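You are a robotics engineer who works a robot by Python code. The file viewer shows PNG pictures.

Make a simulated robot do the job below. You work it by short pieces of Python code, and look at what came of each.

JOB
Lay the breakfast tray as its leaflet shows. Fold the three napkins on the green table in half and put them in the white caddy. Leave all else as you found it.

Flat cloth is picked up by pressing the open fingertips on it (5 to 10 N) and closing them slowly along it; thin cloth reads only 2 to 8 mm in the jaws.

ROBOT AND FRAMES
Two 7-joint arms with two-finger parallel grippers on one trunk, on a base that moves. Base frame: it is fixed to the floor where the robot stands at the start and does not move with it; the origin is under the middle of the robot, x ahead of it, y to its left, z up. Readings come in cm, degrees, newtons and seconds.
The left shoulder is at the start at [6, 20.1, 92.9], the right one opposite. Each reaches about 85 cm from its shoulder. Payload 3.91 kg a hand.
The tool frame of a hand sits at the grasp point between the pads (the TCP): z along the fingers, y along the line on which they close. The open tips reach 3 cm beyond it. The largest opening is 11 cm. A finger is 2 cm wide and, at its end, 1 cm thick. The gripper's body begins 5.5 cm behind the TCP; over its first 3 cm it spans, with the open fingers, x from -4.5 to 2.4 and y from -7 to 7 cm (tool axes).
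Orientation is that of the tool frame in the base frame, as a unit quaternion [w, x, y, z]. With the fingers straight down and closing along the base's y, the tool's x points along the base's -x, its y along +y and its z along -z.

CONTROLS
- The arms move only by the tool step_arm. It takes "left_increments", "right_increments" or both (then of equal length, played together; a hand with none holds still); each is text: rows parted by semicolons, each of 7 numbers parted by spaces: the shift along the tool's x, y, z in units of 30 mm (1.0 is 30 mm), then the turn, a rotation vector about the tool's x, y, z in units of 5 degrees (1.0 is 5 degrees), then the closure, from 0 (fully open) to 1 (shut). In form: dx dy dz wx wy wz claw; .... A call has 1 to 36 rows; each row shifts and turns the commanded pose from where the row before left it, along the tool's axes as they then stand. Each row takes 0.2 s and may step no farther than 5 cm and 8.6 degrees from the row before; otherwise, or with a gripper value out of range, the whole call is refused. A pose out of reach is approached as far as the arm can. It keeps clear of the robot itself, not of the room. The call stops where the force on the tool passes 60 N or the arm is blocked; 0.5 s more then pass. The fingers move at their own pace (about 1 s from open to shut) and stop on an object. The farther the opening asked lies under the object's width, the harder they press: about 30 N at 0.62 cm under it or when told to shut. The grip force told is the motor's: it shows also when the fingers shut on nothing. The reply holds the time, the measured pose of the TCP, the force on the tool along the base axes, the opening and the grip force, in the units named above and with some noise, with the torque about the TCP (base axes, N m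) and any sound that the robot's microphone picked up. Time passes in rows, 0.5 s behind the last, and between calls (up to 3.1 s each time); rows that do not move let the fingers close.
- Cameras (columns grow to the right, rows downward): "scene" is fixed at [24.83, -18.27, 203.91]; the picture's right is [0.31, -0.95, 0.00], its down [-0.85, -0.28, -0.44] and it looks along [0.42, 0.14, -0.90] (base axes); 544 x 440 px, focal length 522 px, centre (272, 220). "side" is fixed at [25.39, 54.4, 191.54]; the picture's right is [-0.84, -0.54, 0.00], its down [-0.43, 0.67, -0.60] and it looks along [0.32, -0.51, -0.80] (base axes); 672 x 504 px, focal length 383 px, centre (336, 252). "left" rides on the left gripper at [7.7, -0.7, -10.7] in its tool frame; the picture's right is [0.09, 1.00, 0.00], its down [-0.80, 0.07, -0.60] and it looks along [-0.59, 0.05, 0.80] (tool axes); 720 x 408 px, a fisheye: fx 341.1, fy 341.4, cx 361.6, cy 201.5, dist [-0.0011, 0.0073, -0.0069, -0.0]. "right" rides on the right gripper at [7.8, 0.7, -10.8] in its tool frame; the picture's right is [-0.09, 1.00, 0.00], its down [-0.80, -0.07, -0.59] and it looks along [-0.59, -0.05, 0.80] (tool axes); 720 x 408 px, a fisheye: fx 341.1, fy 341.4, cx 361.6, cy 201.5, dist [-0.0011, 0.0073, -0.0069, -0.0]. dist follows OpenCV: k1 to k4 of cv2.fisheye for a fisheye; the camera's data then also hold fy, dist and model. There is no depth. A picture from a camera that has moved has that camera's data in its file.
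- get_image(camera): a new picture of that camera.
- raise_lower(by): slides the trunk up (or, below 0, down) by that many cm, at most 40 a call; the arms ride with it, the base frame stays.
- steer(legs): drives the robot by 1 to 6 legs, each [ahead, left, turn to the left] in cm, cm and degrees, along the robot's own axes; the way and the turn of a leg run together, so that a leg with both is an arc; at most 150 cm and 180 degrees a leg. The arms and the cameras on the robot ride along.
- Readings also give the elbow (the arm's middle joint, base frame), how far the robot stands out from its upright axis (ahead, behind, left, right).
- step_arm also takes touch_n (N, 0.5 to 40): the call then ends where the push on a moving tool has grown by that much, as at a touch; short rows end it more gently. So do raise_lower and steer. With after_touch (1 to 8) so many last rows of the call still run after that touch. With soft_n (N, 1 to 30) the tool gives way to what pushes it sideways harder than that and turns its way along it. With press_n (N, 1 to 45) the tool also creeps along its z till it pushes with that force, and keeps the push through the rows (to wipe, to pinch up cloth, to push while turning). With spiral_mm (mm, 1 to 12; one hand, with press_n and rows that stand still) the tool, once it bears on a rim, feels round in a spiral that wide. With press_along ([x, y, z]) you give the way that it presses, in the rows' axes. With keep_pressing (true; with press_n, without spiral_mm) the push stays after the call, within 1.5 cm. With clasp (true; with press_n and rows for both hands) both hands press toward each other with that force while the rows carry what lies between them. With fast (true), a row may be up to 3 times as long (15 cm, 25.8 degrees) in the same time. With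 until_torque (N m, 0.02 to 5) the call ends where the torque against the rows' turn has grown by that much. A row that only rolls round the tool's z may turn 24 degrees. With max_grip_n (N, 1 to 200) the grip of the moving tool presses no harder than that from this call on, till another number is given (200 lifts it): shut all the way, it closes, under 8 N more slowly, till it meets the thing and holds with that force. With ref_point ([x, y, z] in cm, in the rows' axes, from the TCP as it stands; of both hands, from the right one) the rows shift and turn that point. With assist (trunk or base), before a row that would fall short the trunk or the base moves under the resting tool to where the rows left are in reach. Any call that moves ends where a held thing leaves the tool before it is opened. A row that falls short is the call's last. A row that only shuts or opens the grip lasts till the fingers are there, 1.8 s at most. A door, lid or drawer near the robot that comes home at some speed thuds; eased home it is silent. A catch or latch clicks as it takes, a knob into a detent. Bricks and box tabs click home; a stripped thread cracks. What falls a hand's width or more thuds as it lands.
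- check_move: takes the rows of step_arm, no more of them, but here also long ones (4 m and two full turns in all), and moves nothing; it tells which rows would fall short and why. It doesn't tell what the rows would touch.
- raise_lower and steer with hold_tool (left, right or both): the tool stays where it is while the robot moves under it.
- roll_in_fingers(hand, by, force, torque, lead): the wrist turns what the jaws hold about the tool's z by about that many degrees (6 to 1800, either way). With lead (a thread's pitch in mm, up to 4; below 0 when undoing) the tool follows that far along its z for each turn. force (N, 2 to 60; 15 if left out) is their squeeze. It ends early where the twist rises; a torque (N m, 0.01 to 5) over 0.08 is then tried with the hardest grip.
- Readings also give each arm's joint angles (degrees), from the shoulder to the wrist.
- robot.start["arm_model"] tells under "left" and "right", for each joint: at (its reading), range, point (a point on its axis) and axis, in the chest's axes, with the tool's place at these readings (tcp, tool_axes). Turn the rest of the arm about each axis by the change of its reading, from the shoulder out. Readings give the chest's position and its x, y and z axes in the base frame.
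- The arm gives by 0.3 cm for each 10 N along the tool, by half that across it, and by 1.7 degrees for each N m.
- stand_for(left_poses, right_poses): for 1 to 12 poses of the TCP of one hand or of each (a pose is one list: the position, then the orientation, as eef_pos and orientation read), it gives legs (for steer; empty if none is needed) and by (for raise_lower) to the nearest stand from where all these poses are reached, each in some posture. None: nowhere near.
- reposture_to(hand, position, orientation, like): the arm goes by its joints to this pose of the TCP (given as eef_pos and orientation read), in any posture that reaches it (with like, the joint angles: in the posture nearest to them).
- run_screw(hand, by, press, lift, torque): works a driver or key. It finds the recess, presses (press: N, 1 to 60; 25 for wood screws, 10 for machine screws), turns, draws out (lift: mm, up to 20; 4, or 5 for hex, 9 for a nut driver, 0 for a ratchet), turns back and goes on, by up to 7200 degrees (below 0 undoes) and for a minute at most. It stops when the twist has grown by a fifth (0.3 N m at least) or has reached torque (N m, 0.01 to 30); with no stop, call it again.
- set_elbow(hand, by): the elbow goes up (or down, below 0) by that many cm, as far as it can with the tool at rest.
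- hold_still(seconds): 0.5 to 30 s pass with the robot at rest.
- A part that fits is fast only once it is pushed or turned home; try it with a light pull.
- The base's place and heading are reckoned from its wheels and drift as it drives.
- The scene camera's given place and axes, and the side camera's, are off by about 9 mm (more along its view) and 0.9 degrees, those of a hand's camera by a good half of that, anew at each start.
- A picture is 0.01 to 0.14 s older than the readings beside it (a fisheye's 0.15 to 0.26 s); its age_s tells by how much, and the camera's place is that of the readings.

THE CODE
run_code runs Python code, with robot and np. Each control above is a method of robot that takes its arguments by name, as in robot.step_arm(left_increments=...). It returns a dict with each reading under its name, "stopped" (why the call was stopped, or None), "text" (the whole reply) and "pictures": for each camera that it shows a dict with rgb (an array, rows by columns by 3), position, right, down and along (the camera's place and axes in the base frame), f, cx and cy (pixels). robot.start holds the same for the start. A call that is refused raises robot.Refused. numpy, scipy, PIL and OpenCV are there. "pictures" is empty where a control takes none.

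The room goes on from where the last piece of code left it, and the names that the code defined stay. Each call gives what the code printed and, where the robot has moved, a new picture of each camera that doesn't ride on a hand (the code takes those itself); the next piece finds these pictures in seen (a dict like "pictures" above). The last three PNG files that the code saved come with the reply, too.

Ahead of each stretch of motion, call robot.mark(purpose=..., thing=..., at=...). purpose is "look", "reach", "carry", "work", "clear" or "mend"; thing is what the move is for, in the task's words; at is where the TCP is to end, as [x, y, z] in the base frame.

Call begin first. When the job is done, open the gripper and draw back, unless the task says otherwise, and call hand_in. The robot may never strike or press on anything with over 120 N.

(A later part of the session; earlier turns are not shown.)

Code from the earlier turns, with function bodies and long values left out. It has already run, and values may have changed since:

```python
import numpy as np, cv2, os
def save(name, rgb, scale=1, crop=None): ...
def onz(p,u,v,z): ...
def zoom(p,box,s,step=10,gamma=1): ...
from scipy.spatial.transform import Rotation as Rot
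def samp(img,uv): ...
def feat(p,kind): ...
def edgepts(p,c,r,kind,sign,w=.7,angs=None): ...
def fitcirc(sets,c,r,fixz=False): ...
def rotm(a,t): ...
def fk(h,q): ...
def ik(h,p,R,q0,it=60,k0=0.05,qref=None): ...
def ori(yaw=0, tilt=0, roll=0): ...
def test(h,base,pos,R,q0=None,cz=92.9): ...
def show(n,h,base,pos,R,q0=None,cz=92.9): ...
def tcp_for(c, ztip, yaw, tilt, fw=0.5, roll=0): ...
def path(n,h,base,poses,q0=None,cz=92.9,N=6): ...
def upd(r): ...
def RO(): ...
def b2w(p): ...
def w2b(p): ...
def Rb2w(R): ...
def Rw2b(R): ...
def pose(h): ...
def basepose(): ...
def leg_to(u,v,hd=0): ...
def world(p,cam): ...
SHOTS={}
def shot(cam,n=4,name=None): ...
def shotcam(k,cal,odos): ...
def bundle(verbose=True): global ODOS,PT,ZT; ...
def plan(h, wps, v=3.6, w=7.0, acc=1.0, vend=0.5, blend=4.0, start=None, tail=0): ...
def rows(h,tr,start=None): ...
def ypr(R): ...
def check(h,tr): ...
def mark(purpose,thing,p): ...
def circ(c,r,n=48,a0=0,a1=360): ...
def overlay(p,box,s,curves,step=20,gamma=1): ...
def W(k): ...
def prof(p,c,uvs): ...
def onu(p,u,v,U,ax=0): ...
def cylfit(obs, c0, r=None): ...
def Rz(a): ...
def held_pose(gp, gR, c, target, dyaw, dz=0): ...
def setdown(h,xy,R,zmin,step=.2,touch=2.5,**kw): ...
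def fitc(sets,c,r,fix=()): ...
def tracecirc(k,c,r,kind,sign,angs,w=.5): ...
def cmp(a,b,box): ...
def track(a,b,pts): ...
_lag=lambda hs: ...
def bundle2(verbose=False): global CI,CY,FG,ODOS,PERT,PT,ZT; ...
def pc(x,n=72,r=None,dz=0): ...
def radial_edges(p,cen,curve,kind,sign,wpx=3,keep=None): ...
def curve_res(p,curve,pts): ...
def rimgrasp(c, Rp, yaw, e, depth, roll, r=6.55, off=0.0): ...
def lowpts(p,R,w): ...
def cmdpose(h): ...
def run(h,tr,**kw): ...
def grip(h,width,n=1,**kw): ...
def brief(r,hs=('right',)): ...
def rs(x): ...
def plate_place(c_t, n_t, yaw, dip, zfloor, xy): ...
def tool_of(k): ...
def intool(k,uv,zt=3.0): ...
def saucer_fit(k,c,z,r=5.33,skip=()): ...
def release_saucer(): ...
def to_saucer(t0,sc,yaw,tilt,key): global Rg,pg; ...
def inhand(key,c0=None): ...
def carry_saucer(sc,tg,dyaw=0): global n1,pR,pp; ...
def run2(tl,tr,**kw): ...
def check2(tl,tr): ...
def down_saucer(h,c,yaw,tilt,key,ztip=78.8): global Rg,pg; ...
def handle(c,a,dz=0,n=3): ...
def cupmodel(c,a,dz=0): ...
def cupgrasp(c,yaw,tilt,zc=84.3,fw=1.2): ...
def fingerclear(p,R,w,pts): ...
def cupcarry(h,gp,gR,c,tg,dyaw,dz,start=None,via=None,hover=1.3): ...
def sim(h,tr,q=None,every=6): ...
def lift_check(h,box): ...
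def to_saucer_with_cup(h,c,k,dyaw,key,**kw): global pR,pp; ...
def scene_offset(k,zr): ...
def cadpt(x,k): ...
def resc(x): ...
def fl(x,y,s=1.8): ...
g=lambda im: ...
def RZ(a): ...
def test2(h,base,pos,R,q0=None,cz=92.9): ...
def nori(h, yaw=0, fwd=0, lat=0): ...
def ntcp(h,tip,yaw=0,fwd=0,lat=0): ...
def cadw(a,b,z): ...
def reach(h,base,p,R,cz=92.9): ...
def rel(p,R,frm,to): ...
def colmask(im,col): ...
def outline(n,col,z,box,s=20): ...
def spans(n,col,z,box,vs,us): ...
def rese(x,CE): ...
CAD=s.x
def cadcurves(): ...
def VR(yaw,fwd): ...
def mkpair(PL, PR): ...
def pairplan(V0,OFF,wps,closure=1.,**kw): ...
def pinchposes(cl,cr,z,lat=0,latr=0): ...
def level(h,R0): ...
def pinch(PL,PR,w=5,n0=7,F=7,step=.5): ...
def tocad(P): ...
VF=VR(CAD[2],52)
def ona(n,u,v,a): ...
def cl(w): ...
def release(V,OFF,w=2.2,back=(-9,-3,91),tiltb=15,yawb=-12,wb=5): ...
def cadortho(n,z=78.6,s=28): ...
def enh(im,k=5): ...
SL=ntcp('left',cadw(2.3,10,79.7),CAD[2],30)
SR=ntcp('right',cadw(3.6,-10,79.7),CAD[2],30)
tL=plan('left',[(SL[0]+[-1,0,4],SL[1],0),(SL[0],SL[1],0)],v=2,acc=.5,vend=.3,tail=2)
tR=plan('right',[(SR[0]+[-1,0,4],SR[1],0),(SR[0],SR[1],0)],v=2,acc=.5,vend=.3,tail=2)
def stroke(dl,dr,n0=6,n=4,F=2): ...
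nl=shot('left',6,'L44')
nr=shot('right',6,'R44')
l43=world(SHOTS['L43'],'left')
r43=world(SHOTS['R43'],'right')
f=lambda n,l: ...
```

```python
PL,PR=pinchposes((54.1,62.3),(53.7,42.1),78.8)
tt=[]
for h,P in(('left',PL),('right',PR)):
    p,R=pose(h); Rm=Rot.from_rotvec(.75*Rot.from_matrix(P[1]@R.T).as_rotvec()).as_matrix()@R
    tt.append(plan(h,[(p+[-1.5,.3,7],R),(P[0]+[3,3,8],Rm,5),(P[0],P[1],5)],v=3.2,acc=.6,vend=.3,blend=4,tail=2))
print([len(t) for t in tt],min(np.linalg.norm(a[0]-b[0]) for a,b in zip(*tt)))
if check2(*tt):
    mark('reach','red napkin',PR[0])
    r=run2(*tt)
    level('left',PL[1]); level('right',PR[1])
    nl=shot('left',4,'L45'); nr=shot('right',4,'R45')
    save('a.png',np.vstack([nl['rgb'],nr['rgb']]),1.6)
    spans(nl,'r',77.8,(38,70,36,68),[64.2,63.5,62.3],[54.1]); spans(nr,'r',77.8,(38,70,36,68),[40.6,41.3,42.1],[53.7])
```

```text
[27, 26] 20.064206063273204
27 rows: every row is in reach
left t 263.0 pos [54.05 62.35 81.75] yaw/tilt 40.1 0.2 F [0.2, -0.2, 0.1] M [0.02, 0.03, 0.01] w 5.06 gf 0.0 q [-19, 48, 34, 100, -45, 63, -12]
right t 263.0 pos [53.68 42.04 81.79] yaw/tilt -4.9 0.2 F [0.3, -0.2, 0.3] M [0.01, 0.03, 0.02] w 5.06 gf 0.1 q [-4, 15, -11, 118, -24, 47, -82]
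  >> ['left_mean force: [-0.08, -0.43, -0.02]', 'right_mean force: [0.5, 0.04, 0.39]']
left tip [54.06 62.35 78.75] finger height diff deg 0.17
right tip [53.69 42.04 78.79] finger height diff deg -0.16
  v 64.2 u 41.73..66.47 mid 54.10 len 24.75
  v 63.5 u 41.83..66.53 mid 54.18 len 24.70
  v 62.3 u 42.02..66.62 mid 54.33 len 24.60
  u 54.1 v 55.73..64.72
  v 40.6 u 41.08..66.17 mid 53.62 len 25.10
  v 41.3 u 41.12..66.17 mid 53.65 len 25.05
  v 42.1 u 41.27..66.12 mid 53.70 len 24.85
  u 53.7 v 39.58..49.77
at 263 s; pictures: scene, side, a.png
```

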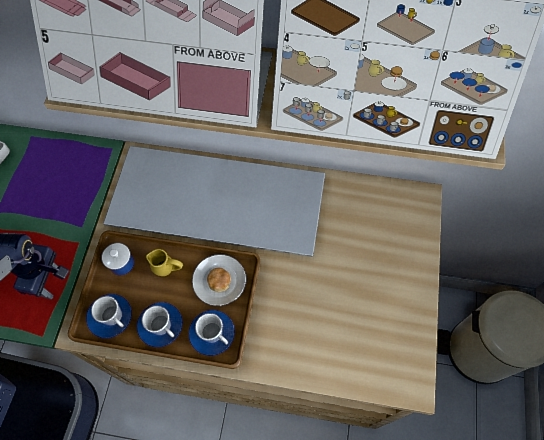

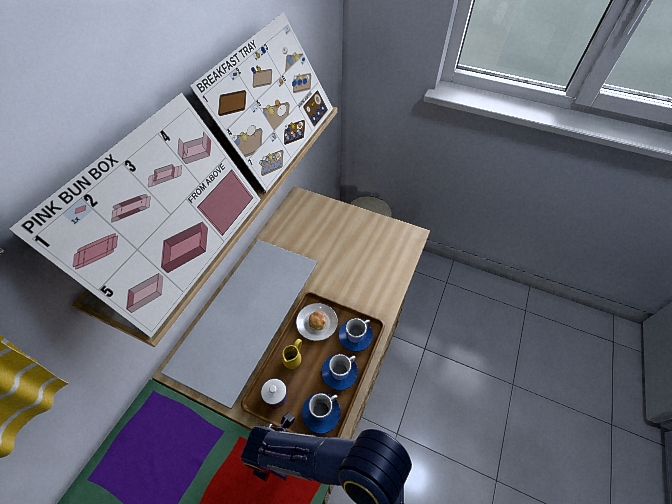

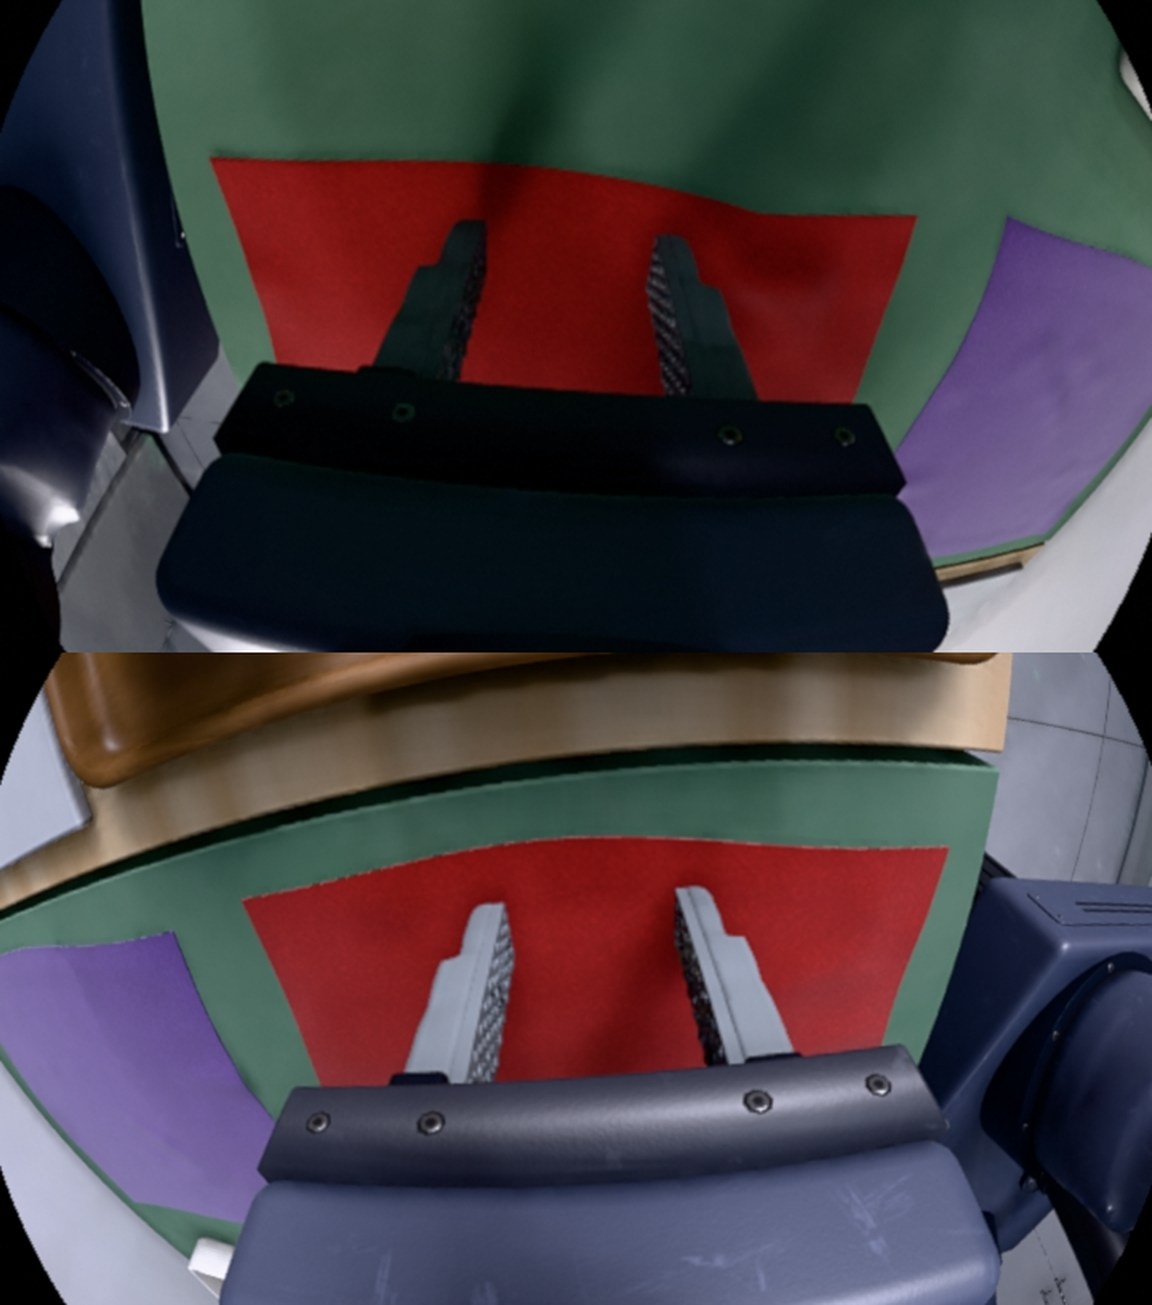

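```python
PL,PR=pinchposes((54.05,62.3),(53.42,42.05),78.7)
mark('work','red napkin',PR[0]-[0,0,.6])
r=pinch(PL,PR,F=9)
level('left',PL[1]); level('right',PR[1])
nl=shot('left',4,'L46'); nr=shot('right',4,'R46')
save('a.png',np.vstack([zoom(nl,(120,60,600,260),3,20,.7),zoom(nr,(140,80,620,280),3,20,.8)]))
spans(nl,'r',77.8,(38,70,36,68),[64.2,63.5,62.3],[54.1]); spans(nr,'r',77.8,(38,70,36,68),[40.6,41.3,42.1],[53.7])
```

```text
left t 271.7 pos [53.86 62.34 81.13] yaw/tilt -113.7 0.3 F [-4.0, -1.6, 9.3] M [0.11, 0.08, 0.04] w 0.53 gf 5.5 q [-18, 49, 33, 100, -45, 62, -13]
right t 271.7 pos [53.41 42.17 81.14] yaw/tilt -50.2 0.1 F [-0.4, 1.0, 10.0] M [0.02, 0.09, 0.0] w 0.53 gf 3.6 q [-4, 16, -11, 119, -24, 46, -80]
  >> ['left_mean force: [-2.73, -1.22, 8.96]', 'right_mean force: [-0.12, 0.42, 8.77]']
left tip [53.86 62.33 78.13] finger height diff deg -0.09
right tip [53.41 42.16 78.14] finger height diff deg -0.08
  v 64.2 u 43.67..55.12 mid 49.40 len 11.45
  v 63.5 u 43.83..65.47 mid 54.65 len 21.65
  v 62.3 u 44.02..65.42 mid 54.72 len 21.40
  u 54.1 v 56.48..64.38
  v 40.6 u 43.33..63.23 mid 53.28 len 19.90
  v 41.3 u 43.42..63.27 mid 53.35 len 19.85
  v 42.1 u 43.48..63.33 mid 53.40 len 19.85
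  u 53.7 v 39.83..49.08
at 272 s; pictures: scene, side, a.png
```

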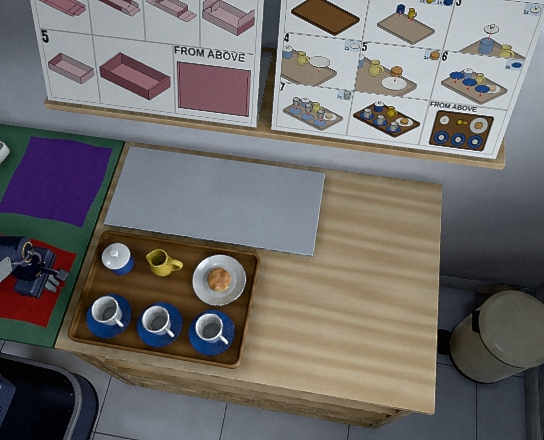

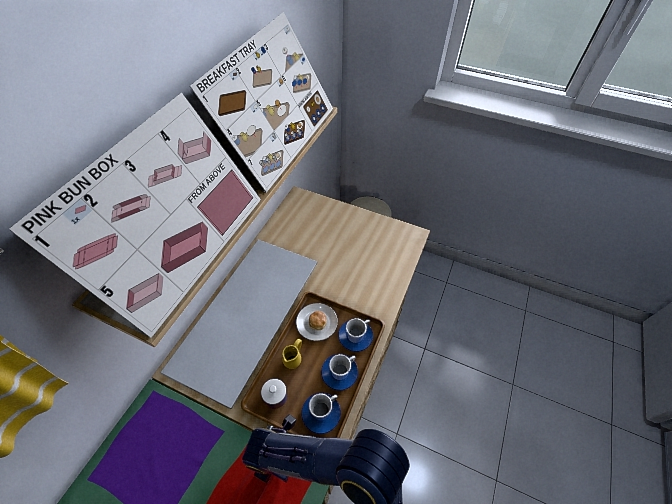

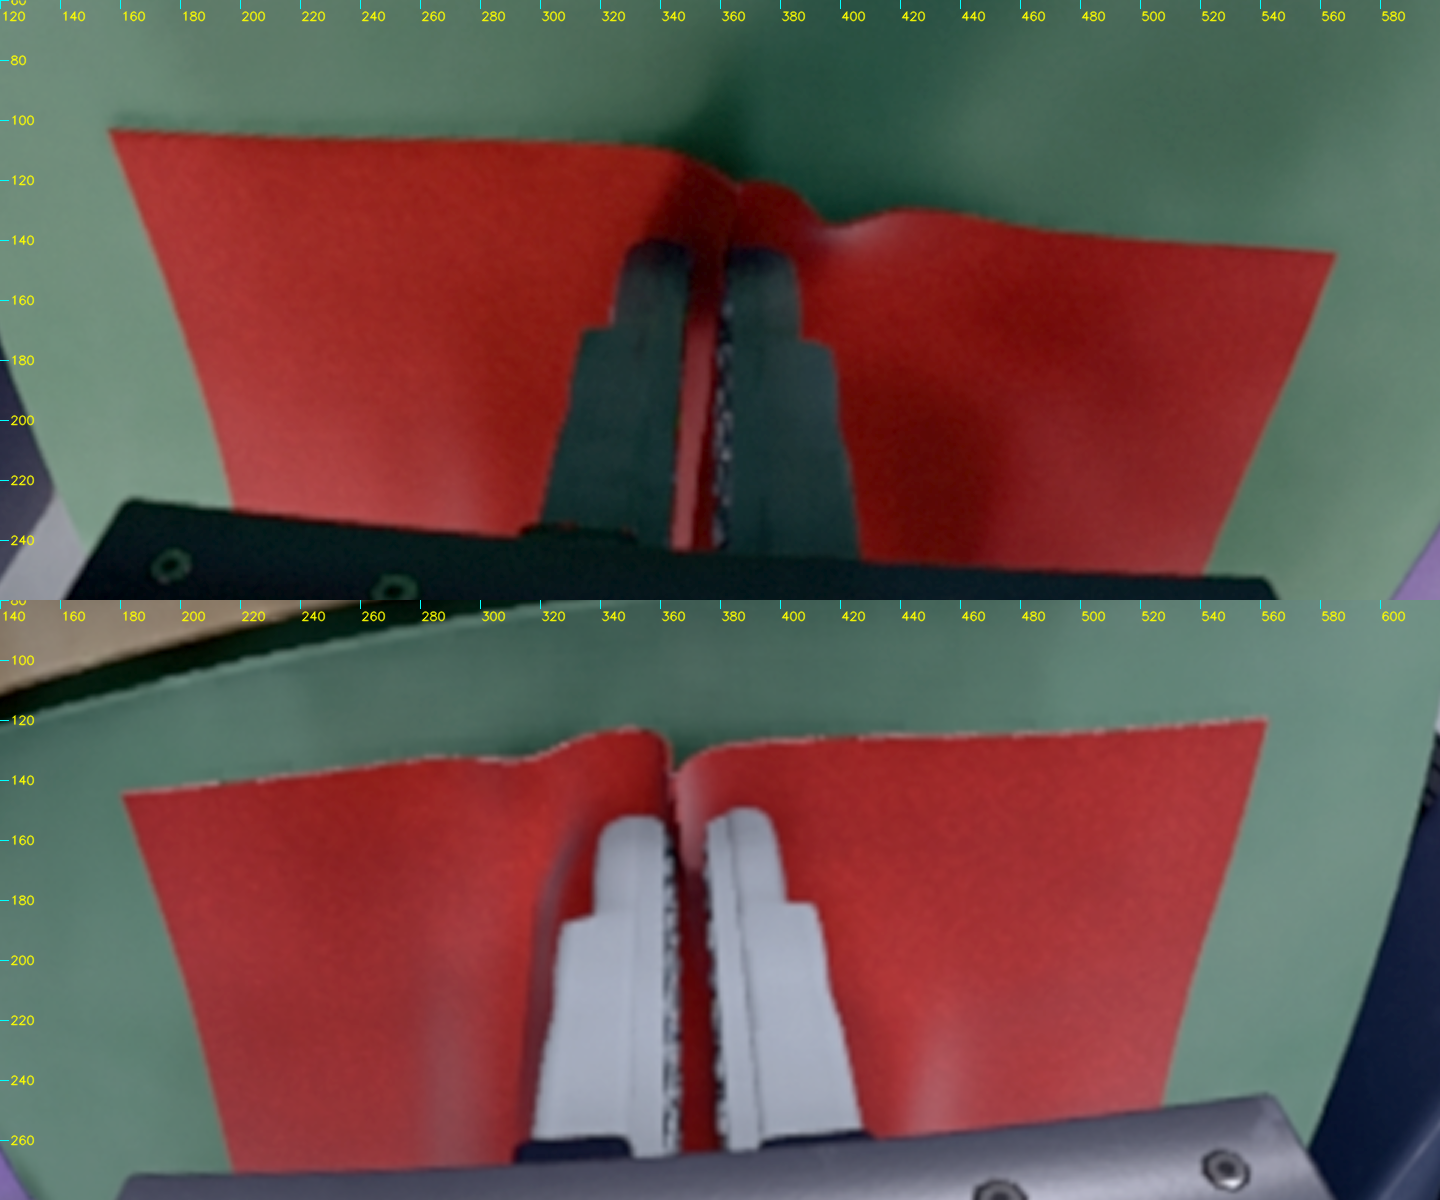

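```python
V0,OFF=mkpair(*pinchposes((53.86,62.33),(53.41,42.16),78.15))
(aL,aR),V1=pairplan(V0,OFF,[(V0[0]+[0,0,15],V0[1]),(V0[0]+[12,10,17],VR(-5,12)),(cadw(0,-3,95),VR(-13,40)),(cadw(10.3,-.5,94.3),VF)],v=2.4,acc=.25,vend=.5,blend=4)
(bL,bR),V4=pairplan(V1,OFF,[(cadw(10.3,-.5,90.8),VF)],v=1,acc=.2,vend=.4,tail=2)
aL+=[aL[-1]]+bL; aR+=[aR[-1]]+bR
print(len(aL),max(reach('right',basepose(),t[0],t[1]) for t in aR),max(reach('left',basepose(),t[0],t[1]) for t in aL))
if check2(aL,aR):
    mark('carry','red napkin',aR[-1][0])
    r=run2(aL,aR)
    nl=shot('left',6,'L47'); nr=shot('right',6,'R47')
    save('a.png',np.vstack([overlay(nl,(0,0,400,260),3.5,cadcurves(),50,.7),overlay(nr,(320,0,720,260),3.5,cadcurves(),50)]))
```

```text
46 61.62345100091746 59.40828388666015
46 rows: every row is in reach
left t 277.5 pos [78.19 84.27 97.42] yaw/tilt -9.9 29.4 F [-0.4, -0.2, 0.1] M [-0.02, 0.04, 0.0] w 0.18 gf 29.9 q [11, 30, 35, 82, -49, 56, -62]
right t 277.5 pos [74.74 64.28 97.38] yaw/tilt -10.3 29.1 F [0.1, 0.2, -0.2] M [-0.01, 0.03, 0.02] w 0.23 gf 30.5 q [-32, 35, -2, 78, -39, 57, -39]
left t 282.8 pos [96.63 91.7  92.55] yaw/tilt -15.2 52.1 F [-0.5, -0.1, 0.2] M [-0.03, 0.07, -0.02] w 0.18 gf 29.9 q [20, 54, 38, 54, -52, 32, -87]
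right t 282.8 pos [91.36 72.09 92.39] yaw/tilt -14.9 51.8 F [0.3, 0.0, -0.2] M [0.0, 0.06, 0.04] w 0.23 gf 30.2 q [-36, 68, -13, 44, -53, 47, -24]
  >> ['left_mean force: [-0.55, -0.16, 0.25]', 'right_mean force: [0.43, -0.01, -0.22]']
at 283 s; pictures: scene, side, a.png
```

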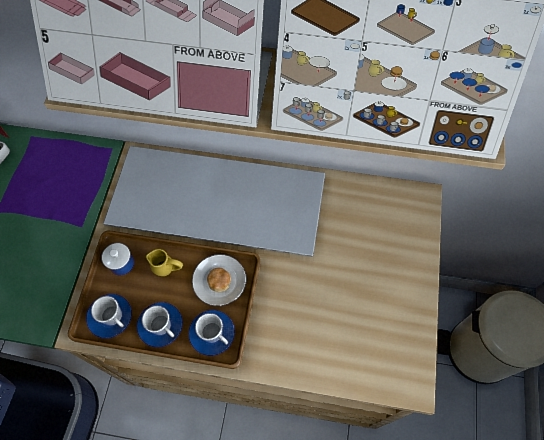

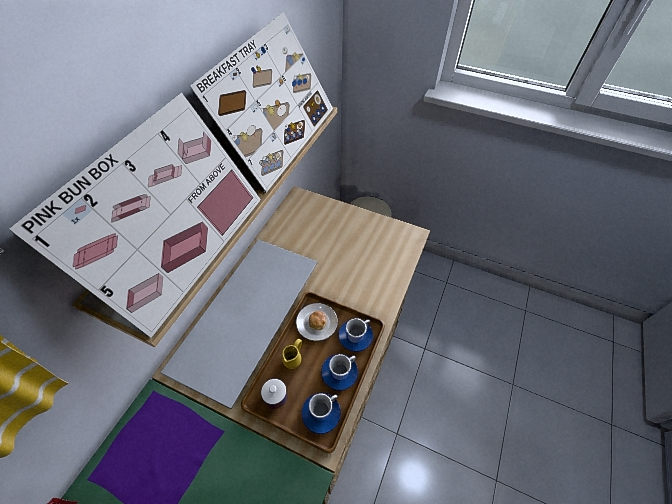

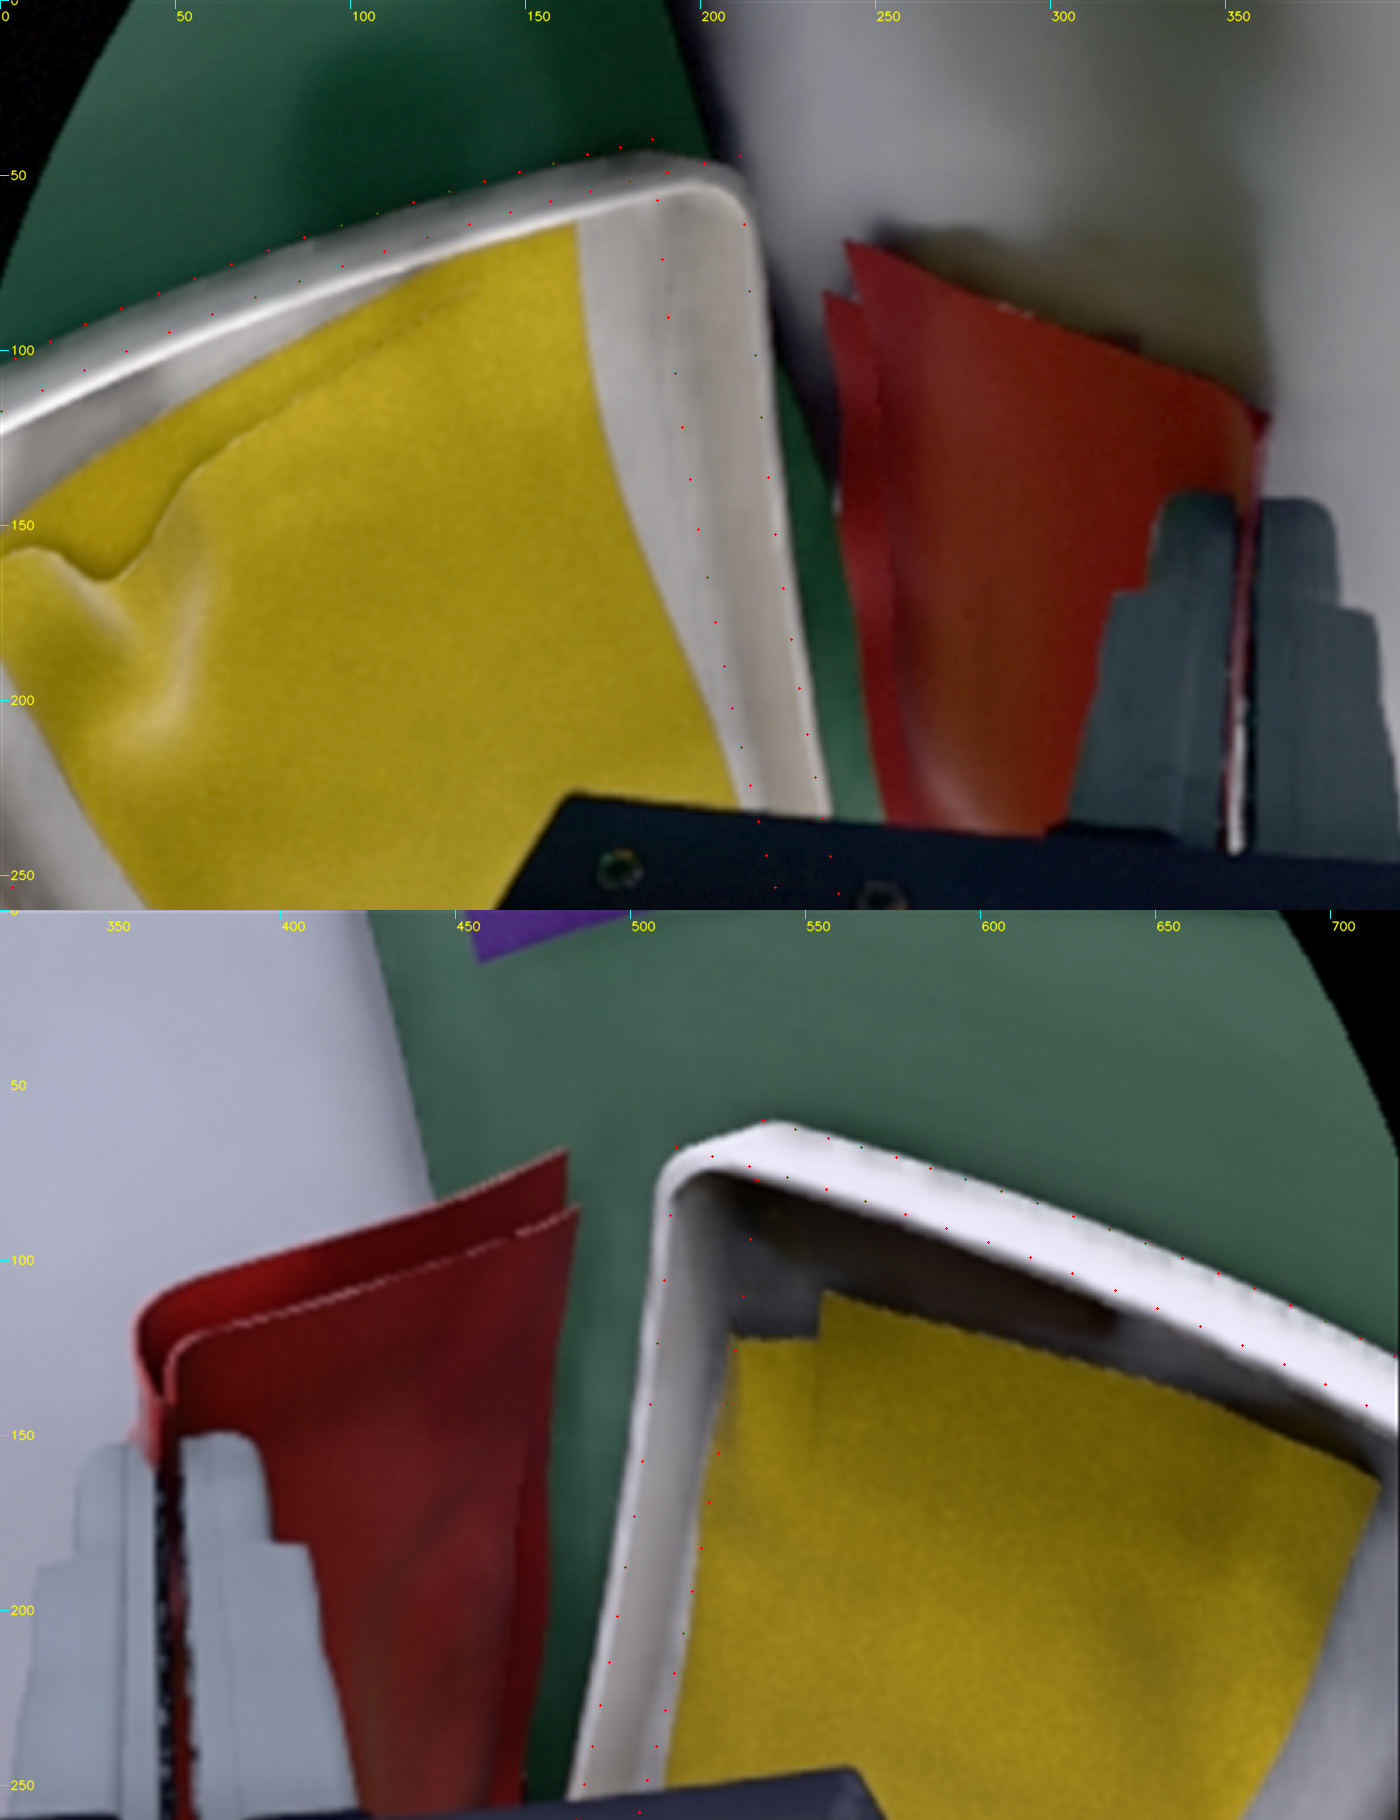

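```python
for n,pts in((nl,[(241.5,68.5),(235,83),(255,170),(243,170),(253,235)]),(nr,[(485,85),(482,68),(467,200),(476,200),(470,255)])):
    for uv in pts: print(uv,[tocad(onz(n,*uv,z)).round(1).tolist() for z in(79,80,81,82)])
save('a.png',np.hstack([cadortho(nl,78.45),cadortho(nr,78.45)]))
```

```text
(241.5, 68.5) [[11.7, 11.8, 79.0], [11.1, 12.1, 80.0], [10.4, 12.4, 81.0], [9.8, 12.7, 82.0]]
(235, 83) [[11.1, 10.8, 79.0], [10.5, 11.2, 80.0], [9.9, 11.5, 81.0], [9.3, 11.9, 82.0]]
(255, 170) [[12.3, 3.0, 79.0], [11.7, 3.8, 80.0], [11.0, 4.5, 81.0], [10.3, 5.2, 82.0]]
(243, 170) [[11.2, 3.6, 79.0], [10.5, 4.3, 80.0], [9.9, 5.0, 81.0], [9.3, 5.7, 82.0]]
(253, 235) [[11.3, -3.6, 79.0], [10.7, -2.5, 80.0], [10.0, -1.5, 81.0], [9.4, -0.4, 82.0]]
(485, 85) [[11.5, -12.0, 79.0], [10.9, -12.4, 80.0], [10.2, -12.8, 81.0], [9.6, -13.1, 82.0]]
(482, 68) [[11.8, -13.2, 79.0], [11.2, -13.5, 80.0], [10.5, -13.8, 81.0], [9.9, -14.1, 82.0]]
(467, 200) [[12.2, -1.6, 79.0], [11.6, -2.5, 80.0], [10.9, -3.4, 81.0], [10.3, -4.3, 82.0]]
(476, 200) [[11.3, -2.1, 79.0], [10.7, -3.0, 80.0], [10.1, -3.8, 81.0], [9.5, -4.7, 82.0]]
(470, 255) [[11.1, 4.3, 79.0], [10.5, 3.1, 80.0], [9.9, 1.9, 81.0], [9.3, 0.8, 82.0]]
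at 283 s; pictures: a.png
```

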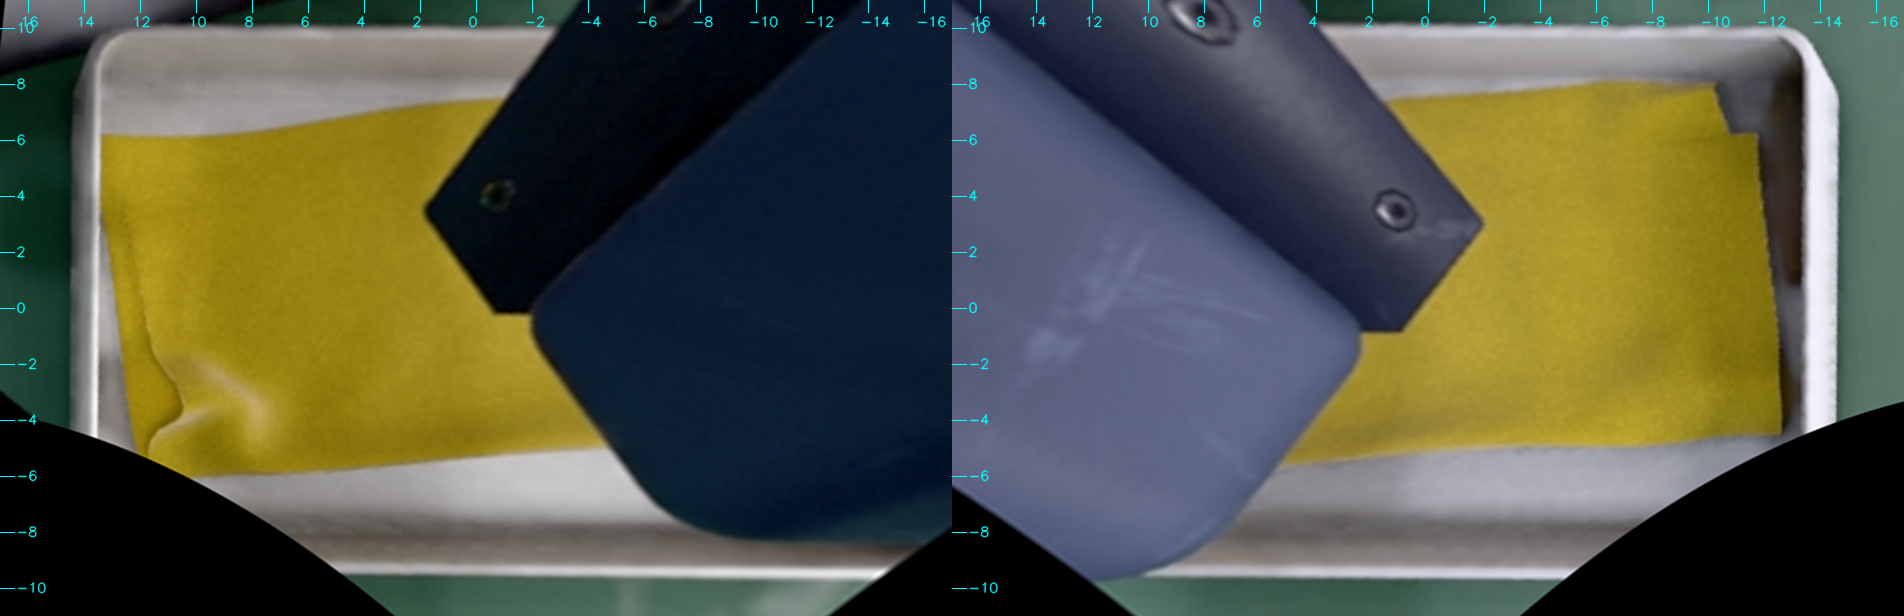

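```python
(aL,aR),V6=pairplan(V4,OFF,[(cadw(9.5,-.2,88.9),VF),(cadw(5.5,0,86.9),VR(CAD[2],46)),(cadw(.5,0,83.2),VR(CAD[2],38)),(cadw(-2,0,81.2),VR(CAD[2],33)),(cadw(-4.2,0,80.5),VR(CAD[2],28))],v=1.0,acc=.25,vend=.3,blend=1.5,tail=2)
if check2(aL,aR):
    mark('carry','red napkin',aR[-1][0])
    r=run2(aL,aR)
    nl=shot('left',6,'L48'); nr=shot('right',6,'R48')
    save('a.png',np.vstack([overlay(nl,(220,0,620,260),3.5,cadcurves(),50,.7),overlay(nr,(100,0,500,260),3.5,cadcurves(),50,.7)]))
```

```text
23 rows: every row is in reach
left t 287.5 pos [83.67 95.66 83.19] yaw/tilt -14.8 27.9 F [-0.5, -0.3, 0.2] M [-0.01, -0.05, 0.01] w 0.18 gf 29.9 q [27, 44, 34, 77, -50, 43, -83]
right t 287.5 pos [78.42 76.16 83.  ] yaw/tilt -15.8 27.8 F [0.7, 0.2, 0.1] M [-0.01, 0.06, 0.0] w 0.23 gf 29.8 q [-38, 62, -5, 64, -42, 52, -21]
  >> ['left_mean force: [-0.49, -0.17, 0.06]', 'right_mean force: [0.48, 0.1, 0.2]']
at 288 s; pictures: scene, side, a.png
```

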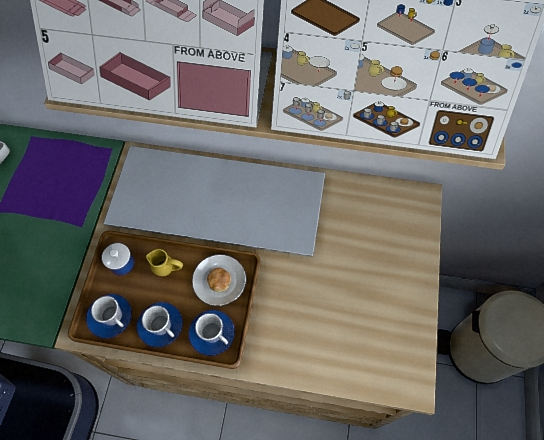

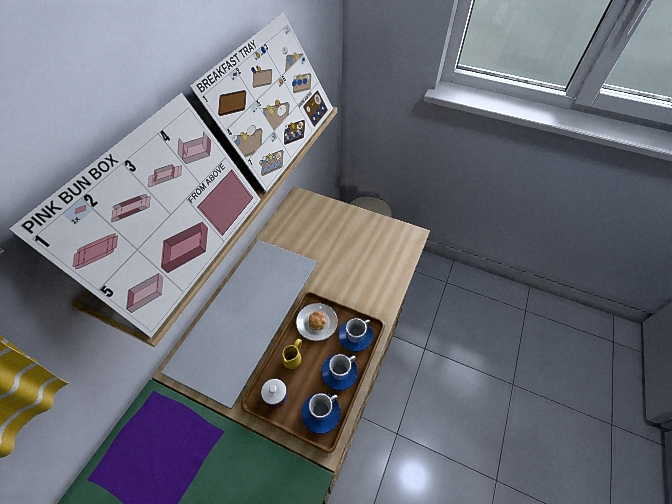

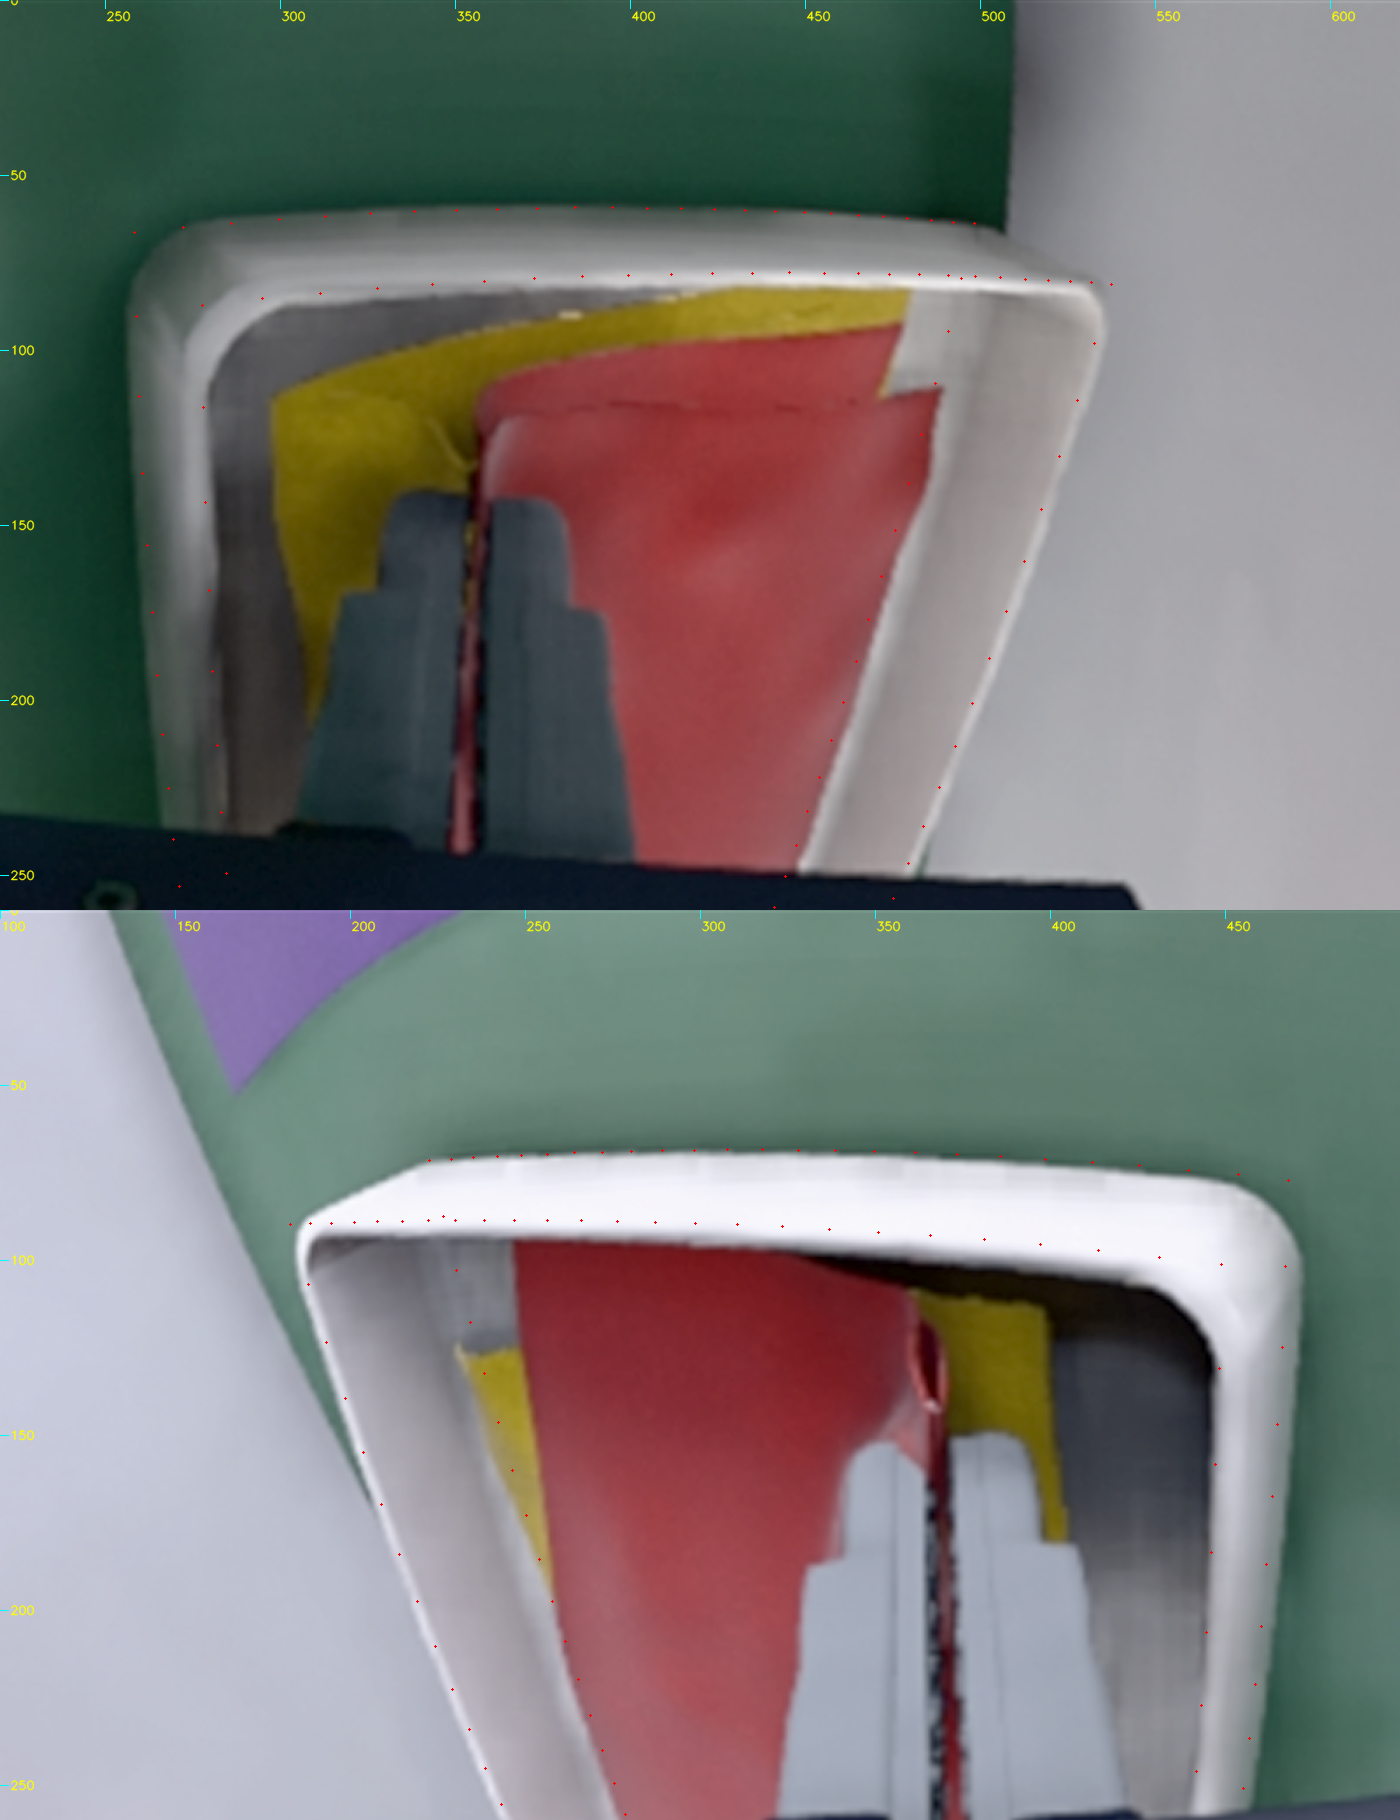

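```python
(aL,aR),V7=release(V6,OFF,back=(-7,-5,91),tiltb=14,yawb=-11)
mark('clear','red napkin',aR[-1][0])
r=run2(aL,aR)
nl=shot('left',8,'L49'); nr=shot('right',8,'R49')
save('a.png',np.vstack([nl['rgb'],nr['rgb']]),1.6)
save('b.png',np.hstack([cadortho(nl),cadortho(nr)]))
spans(nr,'p',77.8,(68,100,36,68),[64,62,60],[72,84,96])
```

```text
left t 291.0 pos [79.63 91.41 93.92] yaw/tilt -10.7 13.9 F [-0.2, -0.3, -0.1] M [0.01, -0.02, 0.01] w 4.99 gf 0.1 q [16, 39, 36, 67, -44, 74, -78]
right t 291.0 pos [75.77 71.71 93.85] yaw/tilt -11.7 14.0 F [0.6, -0.1, -0.2] M [0.0, 0.07, 0.0] w 5.04 gf 0.2 q [-31, 51, 4, 57, -31, 74, -42]
  >> ['left_mean force: [-0.41, -0.27, 0.16]', 'right_mean force: [0.38, -0.18, -0.07]']
  v 64 u 76.83..96.17 mid 86.50 len 19.35
  v 62 u 83.17..96.22 mid 89.70 len 13.05
  v 60 u 88.28..96.22 mid 92.25 len 7.95
  u 84 v 61.73..64.67
  u 96 v 56.48..64.53
at 291 s; pictures: scene, side, a.png, b.png
```

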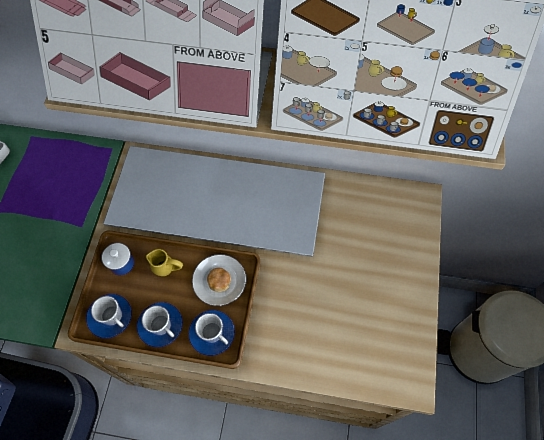

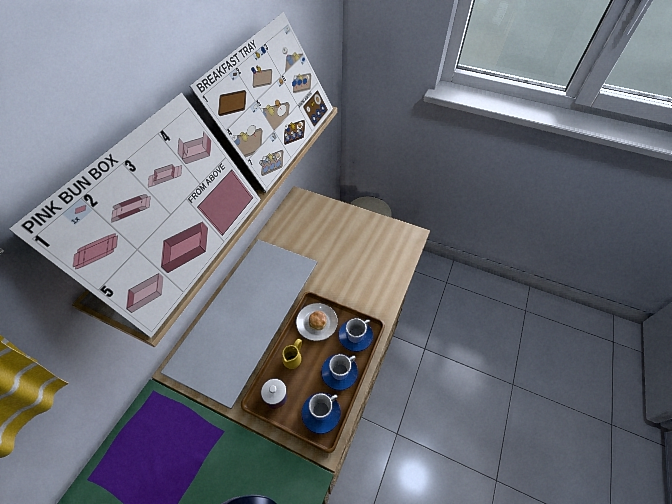

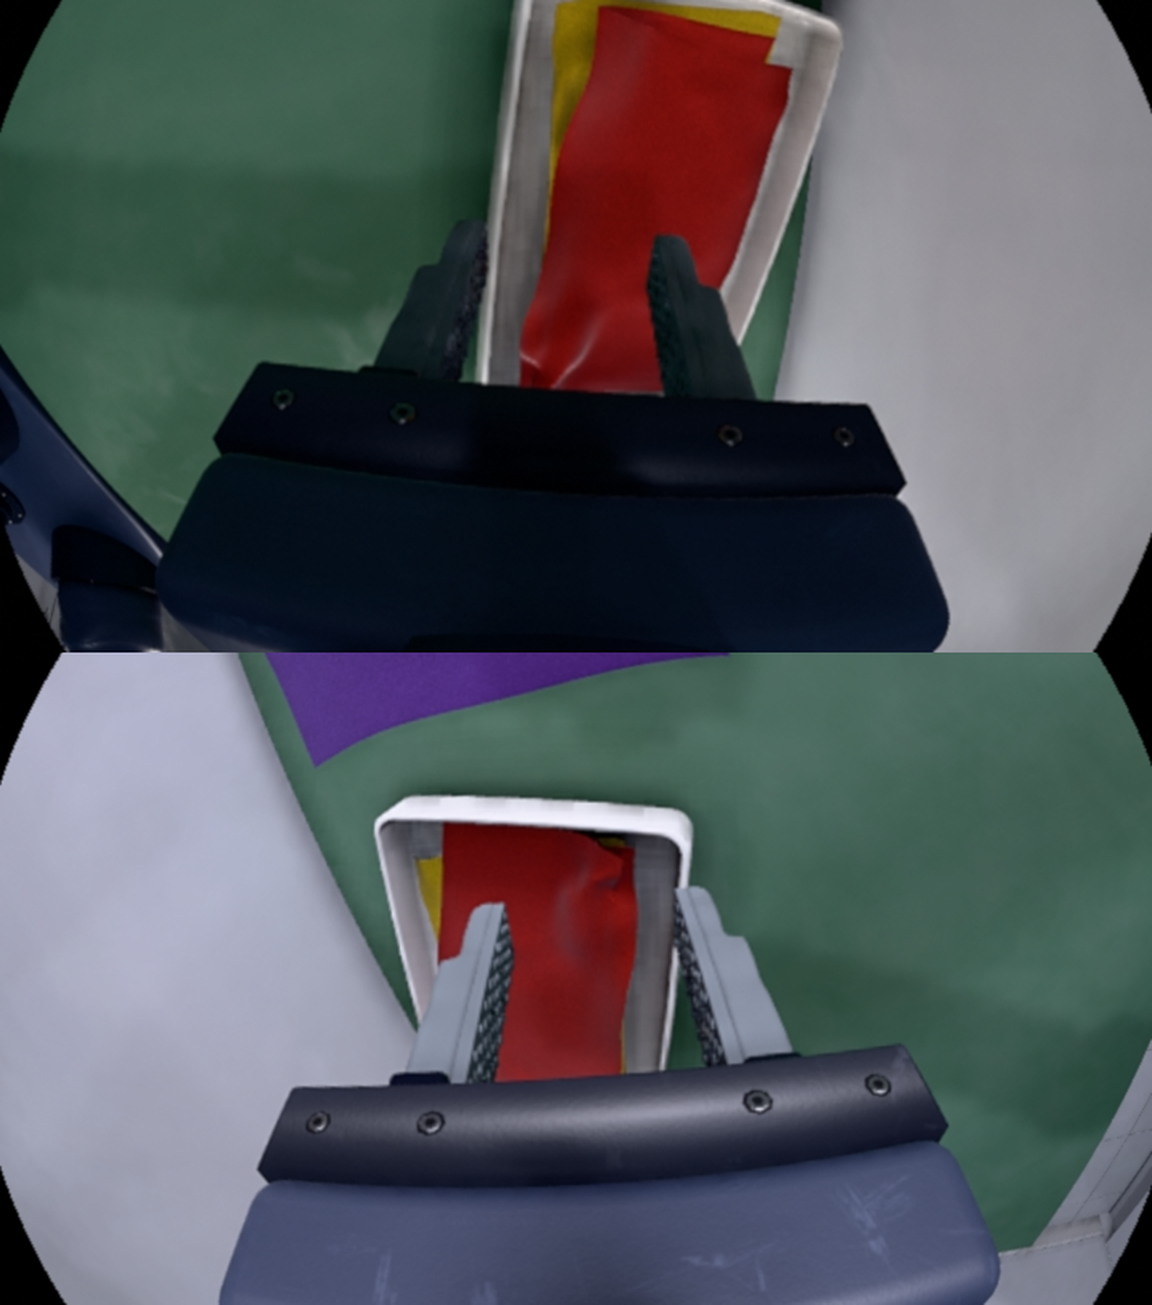

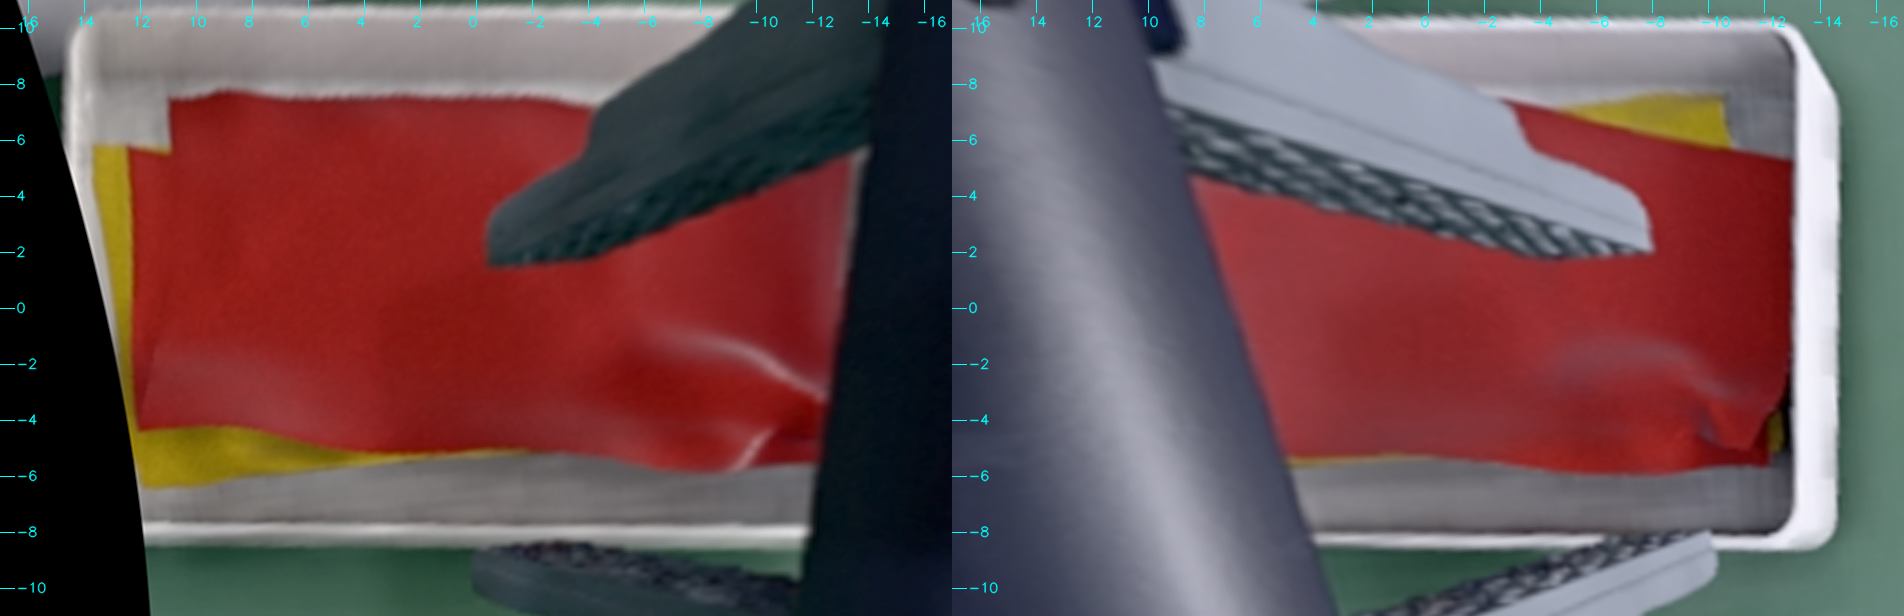

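```python
nl=shot('left',16); nr=shot('right',16)
save('a.png',np.hstack([zoom(nl,(320,0,510,130),5,20,.6),zoom(nr,(250,80,440,210),5,20,.6)]))
save('b.png',zoom(nl,(300,170,430,250),9,20,.55))
```

```text
at 291 s; pictures: a.png, b.png
```

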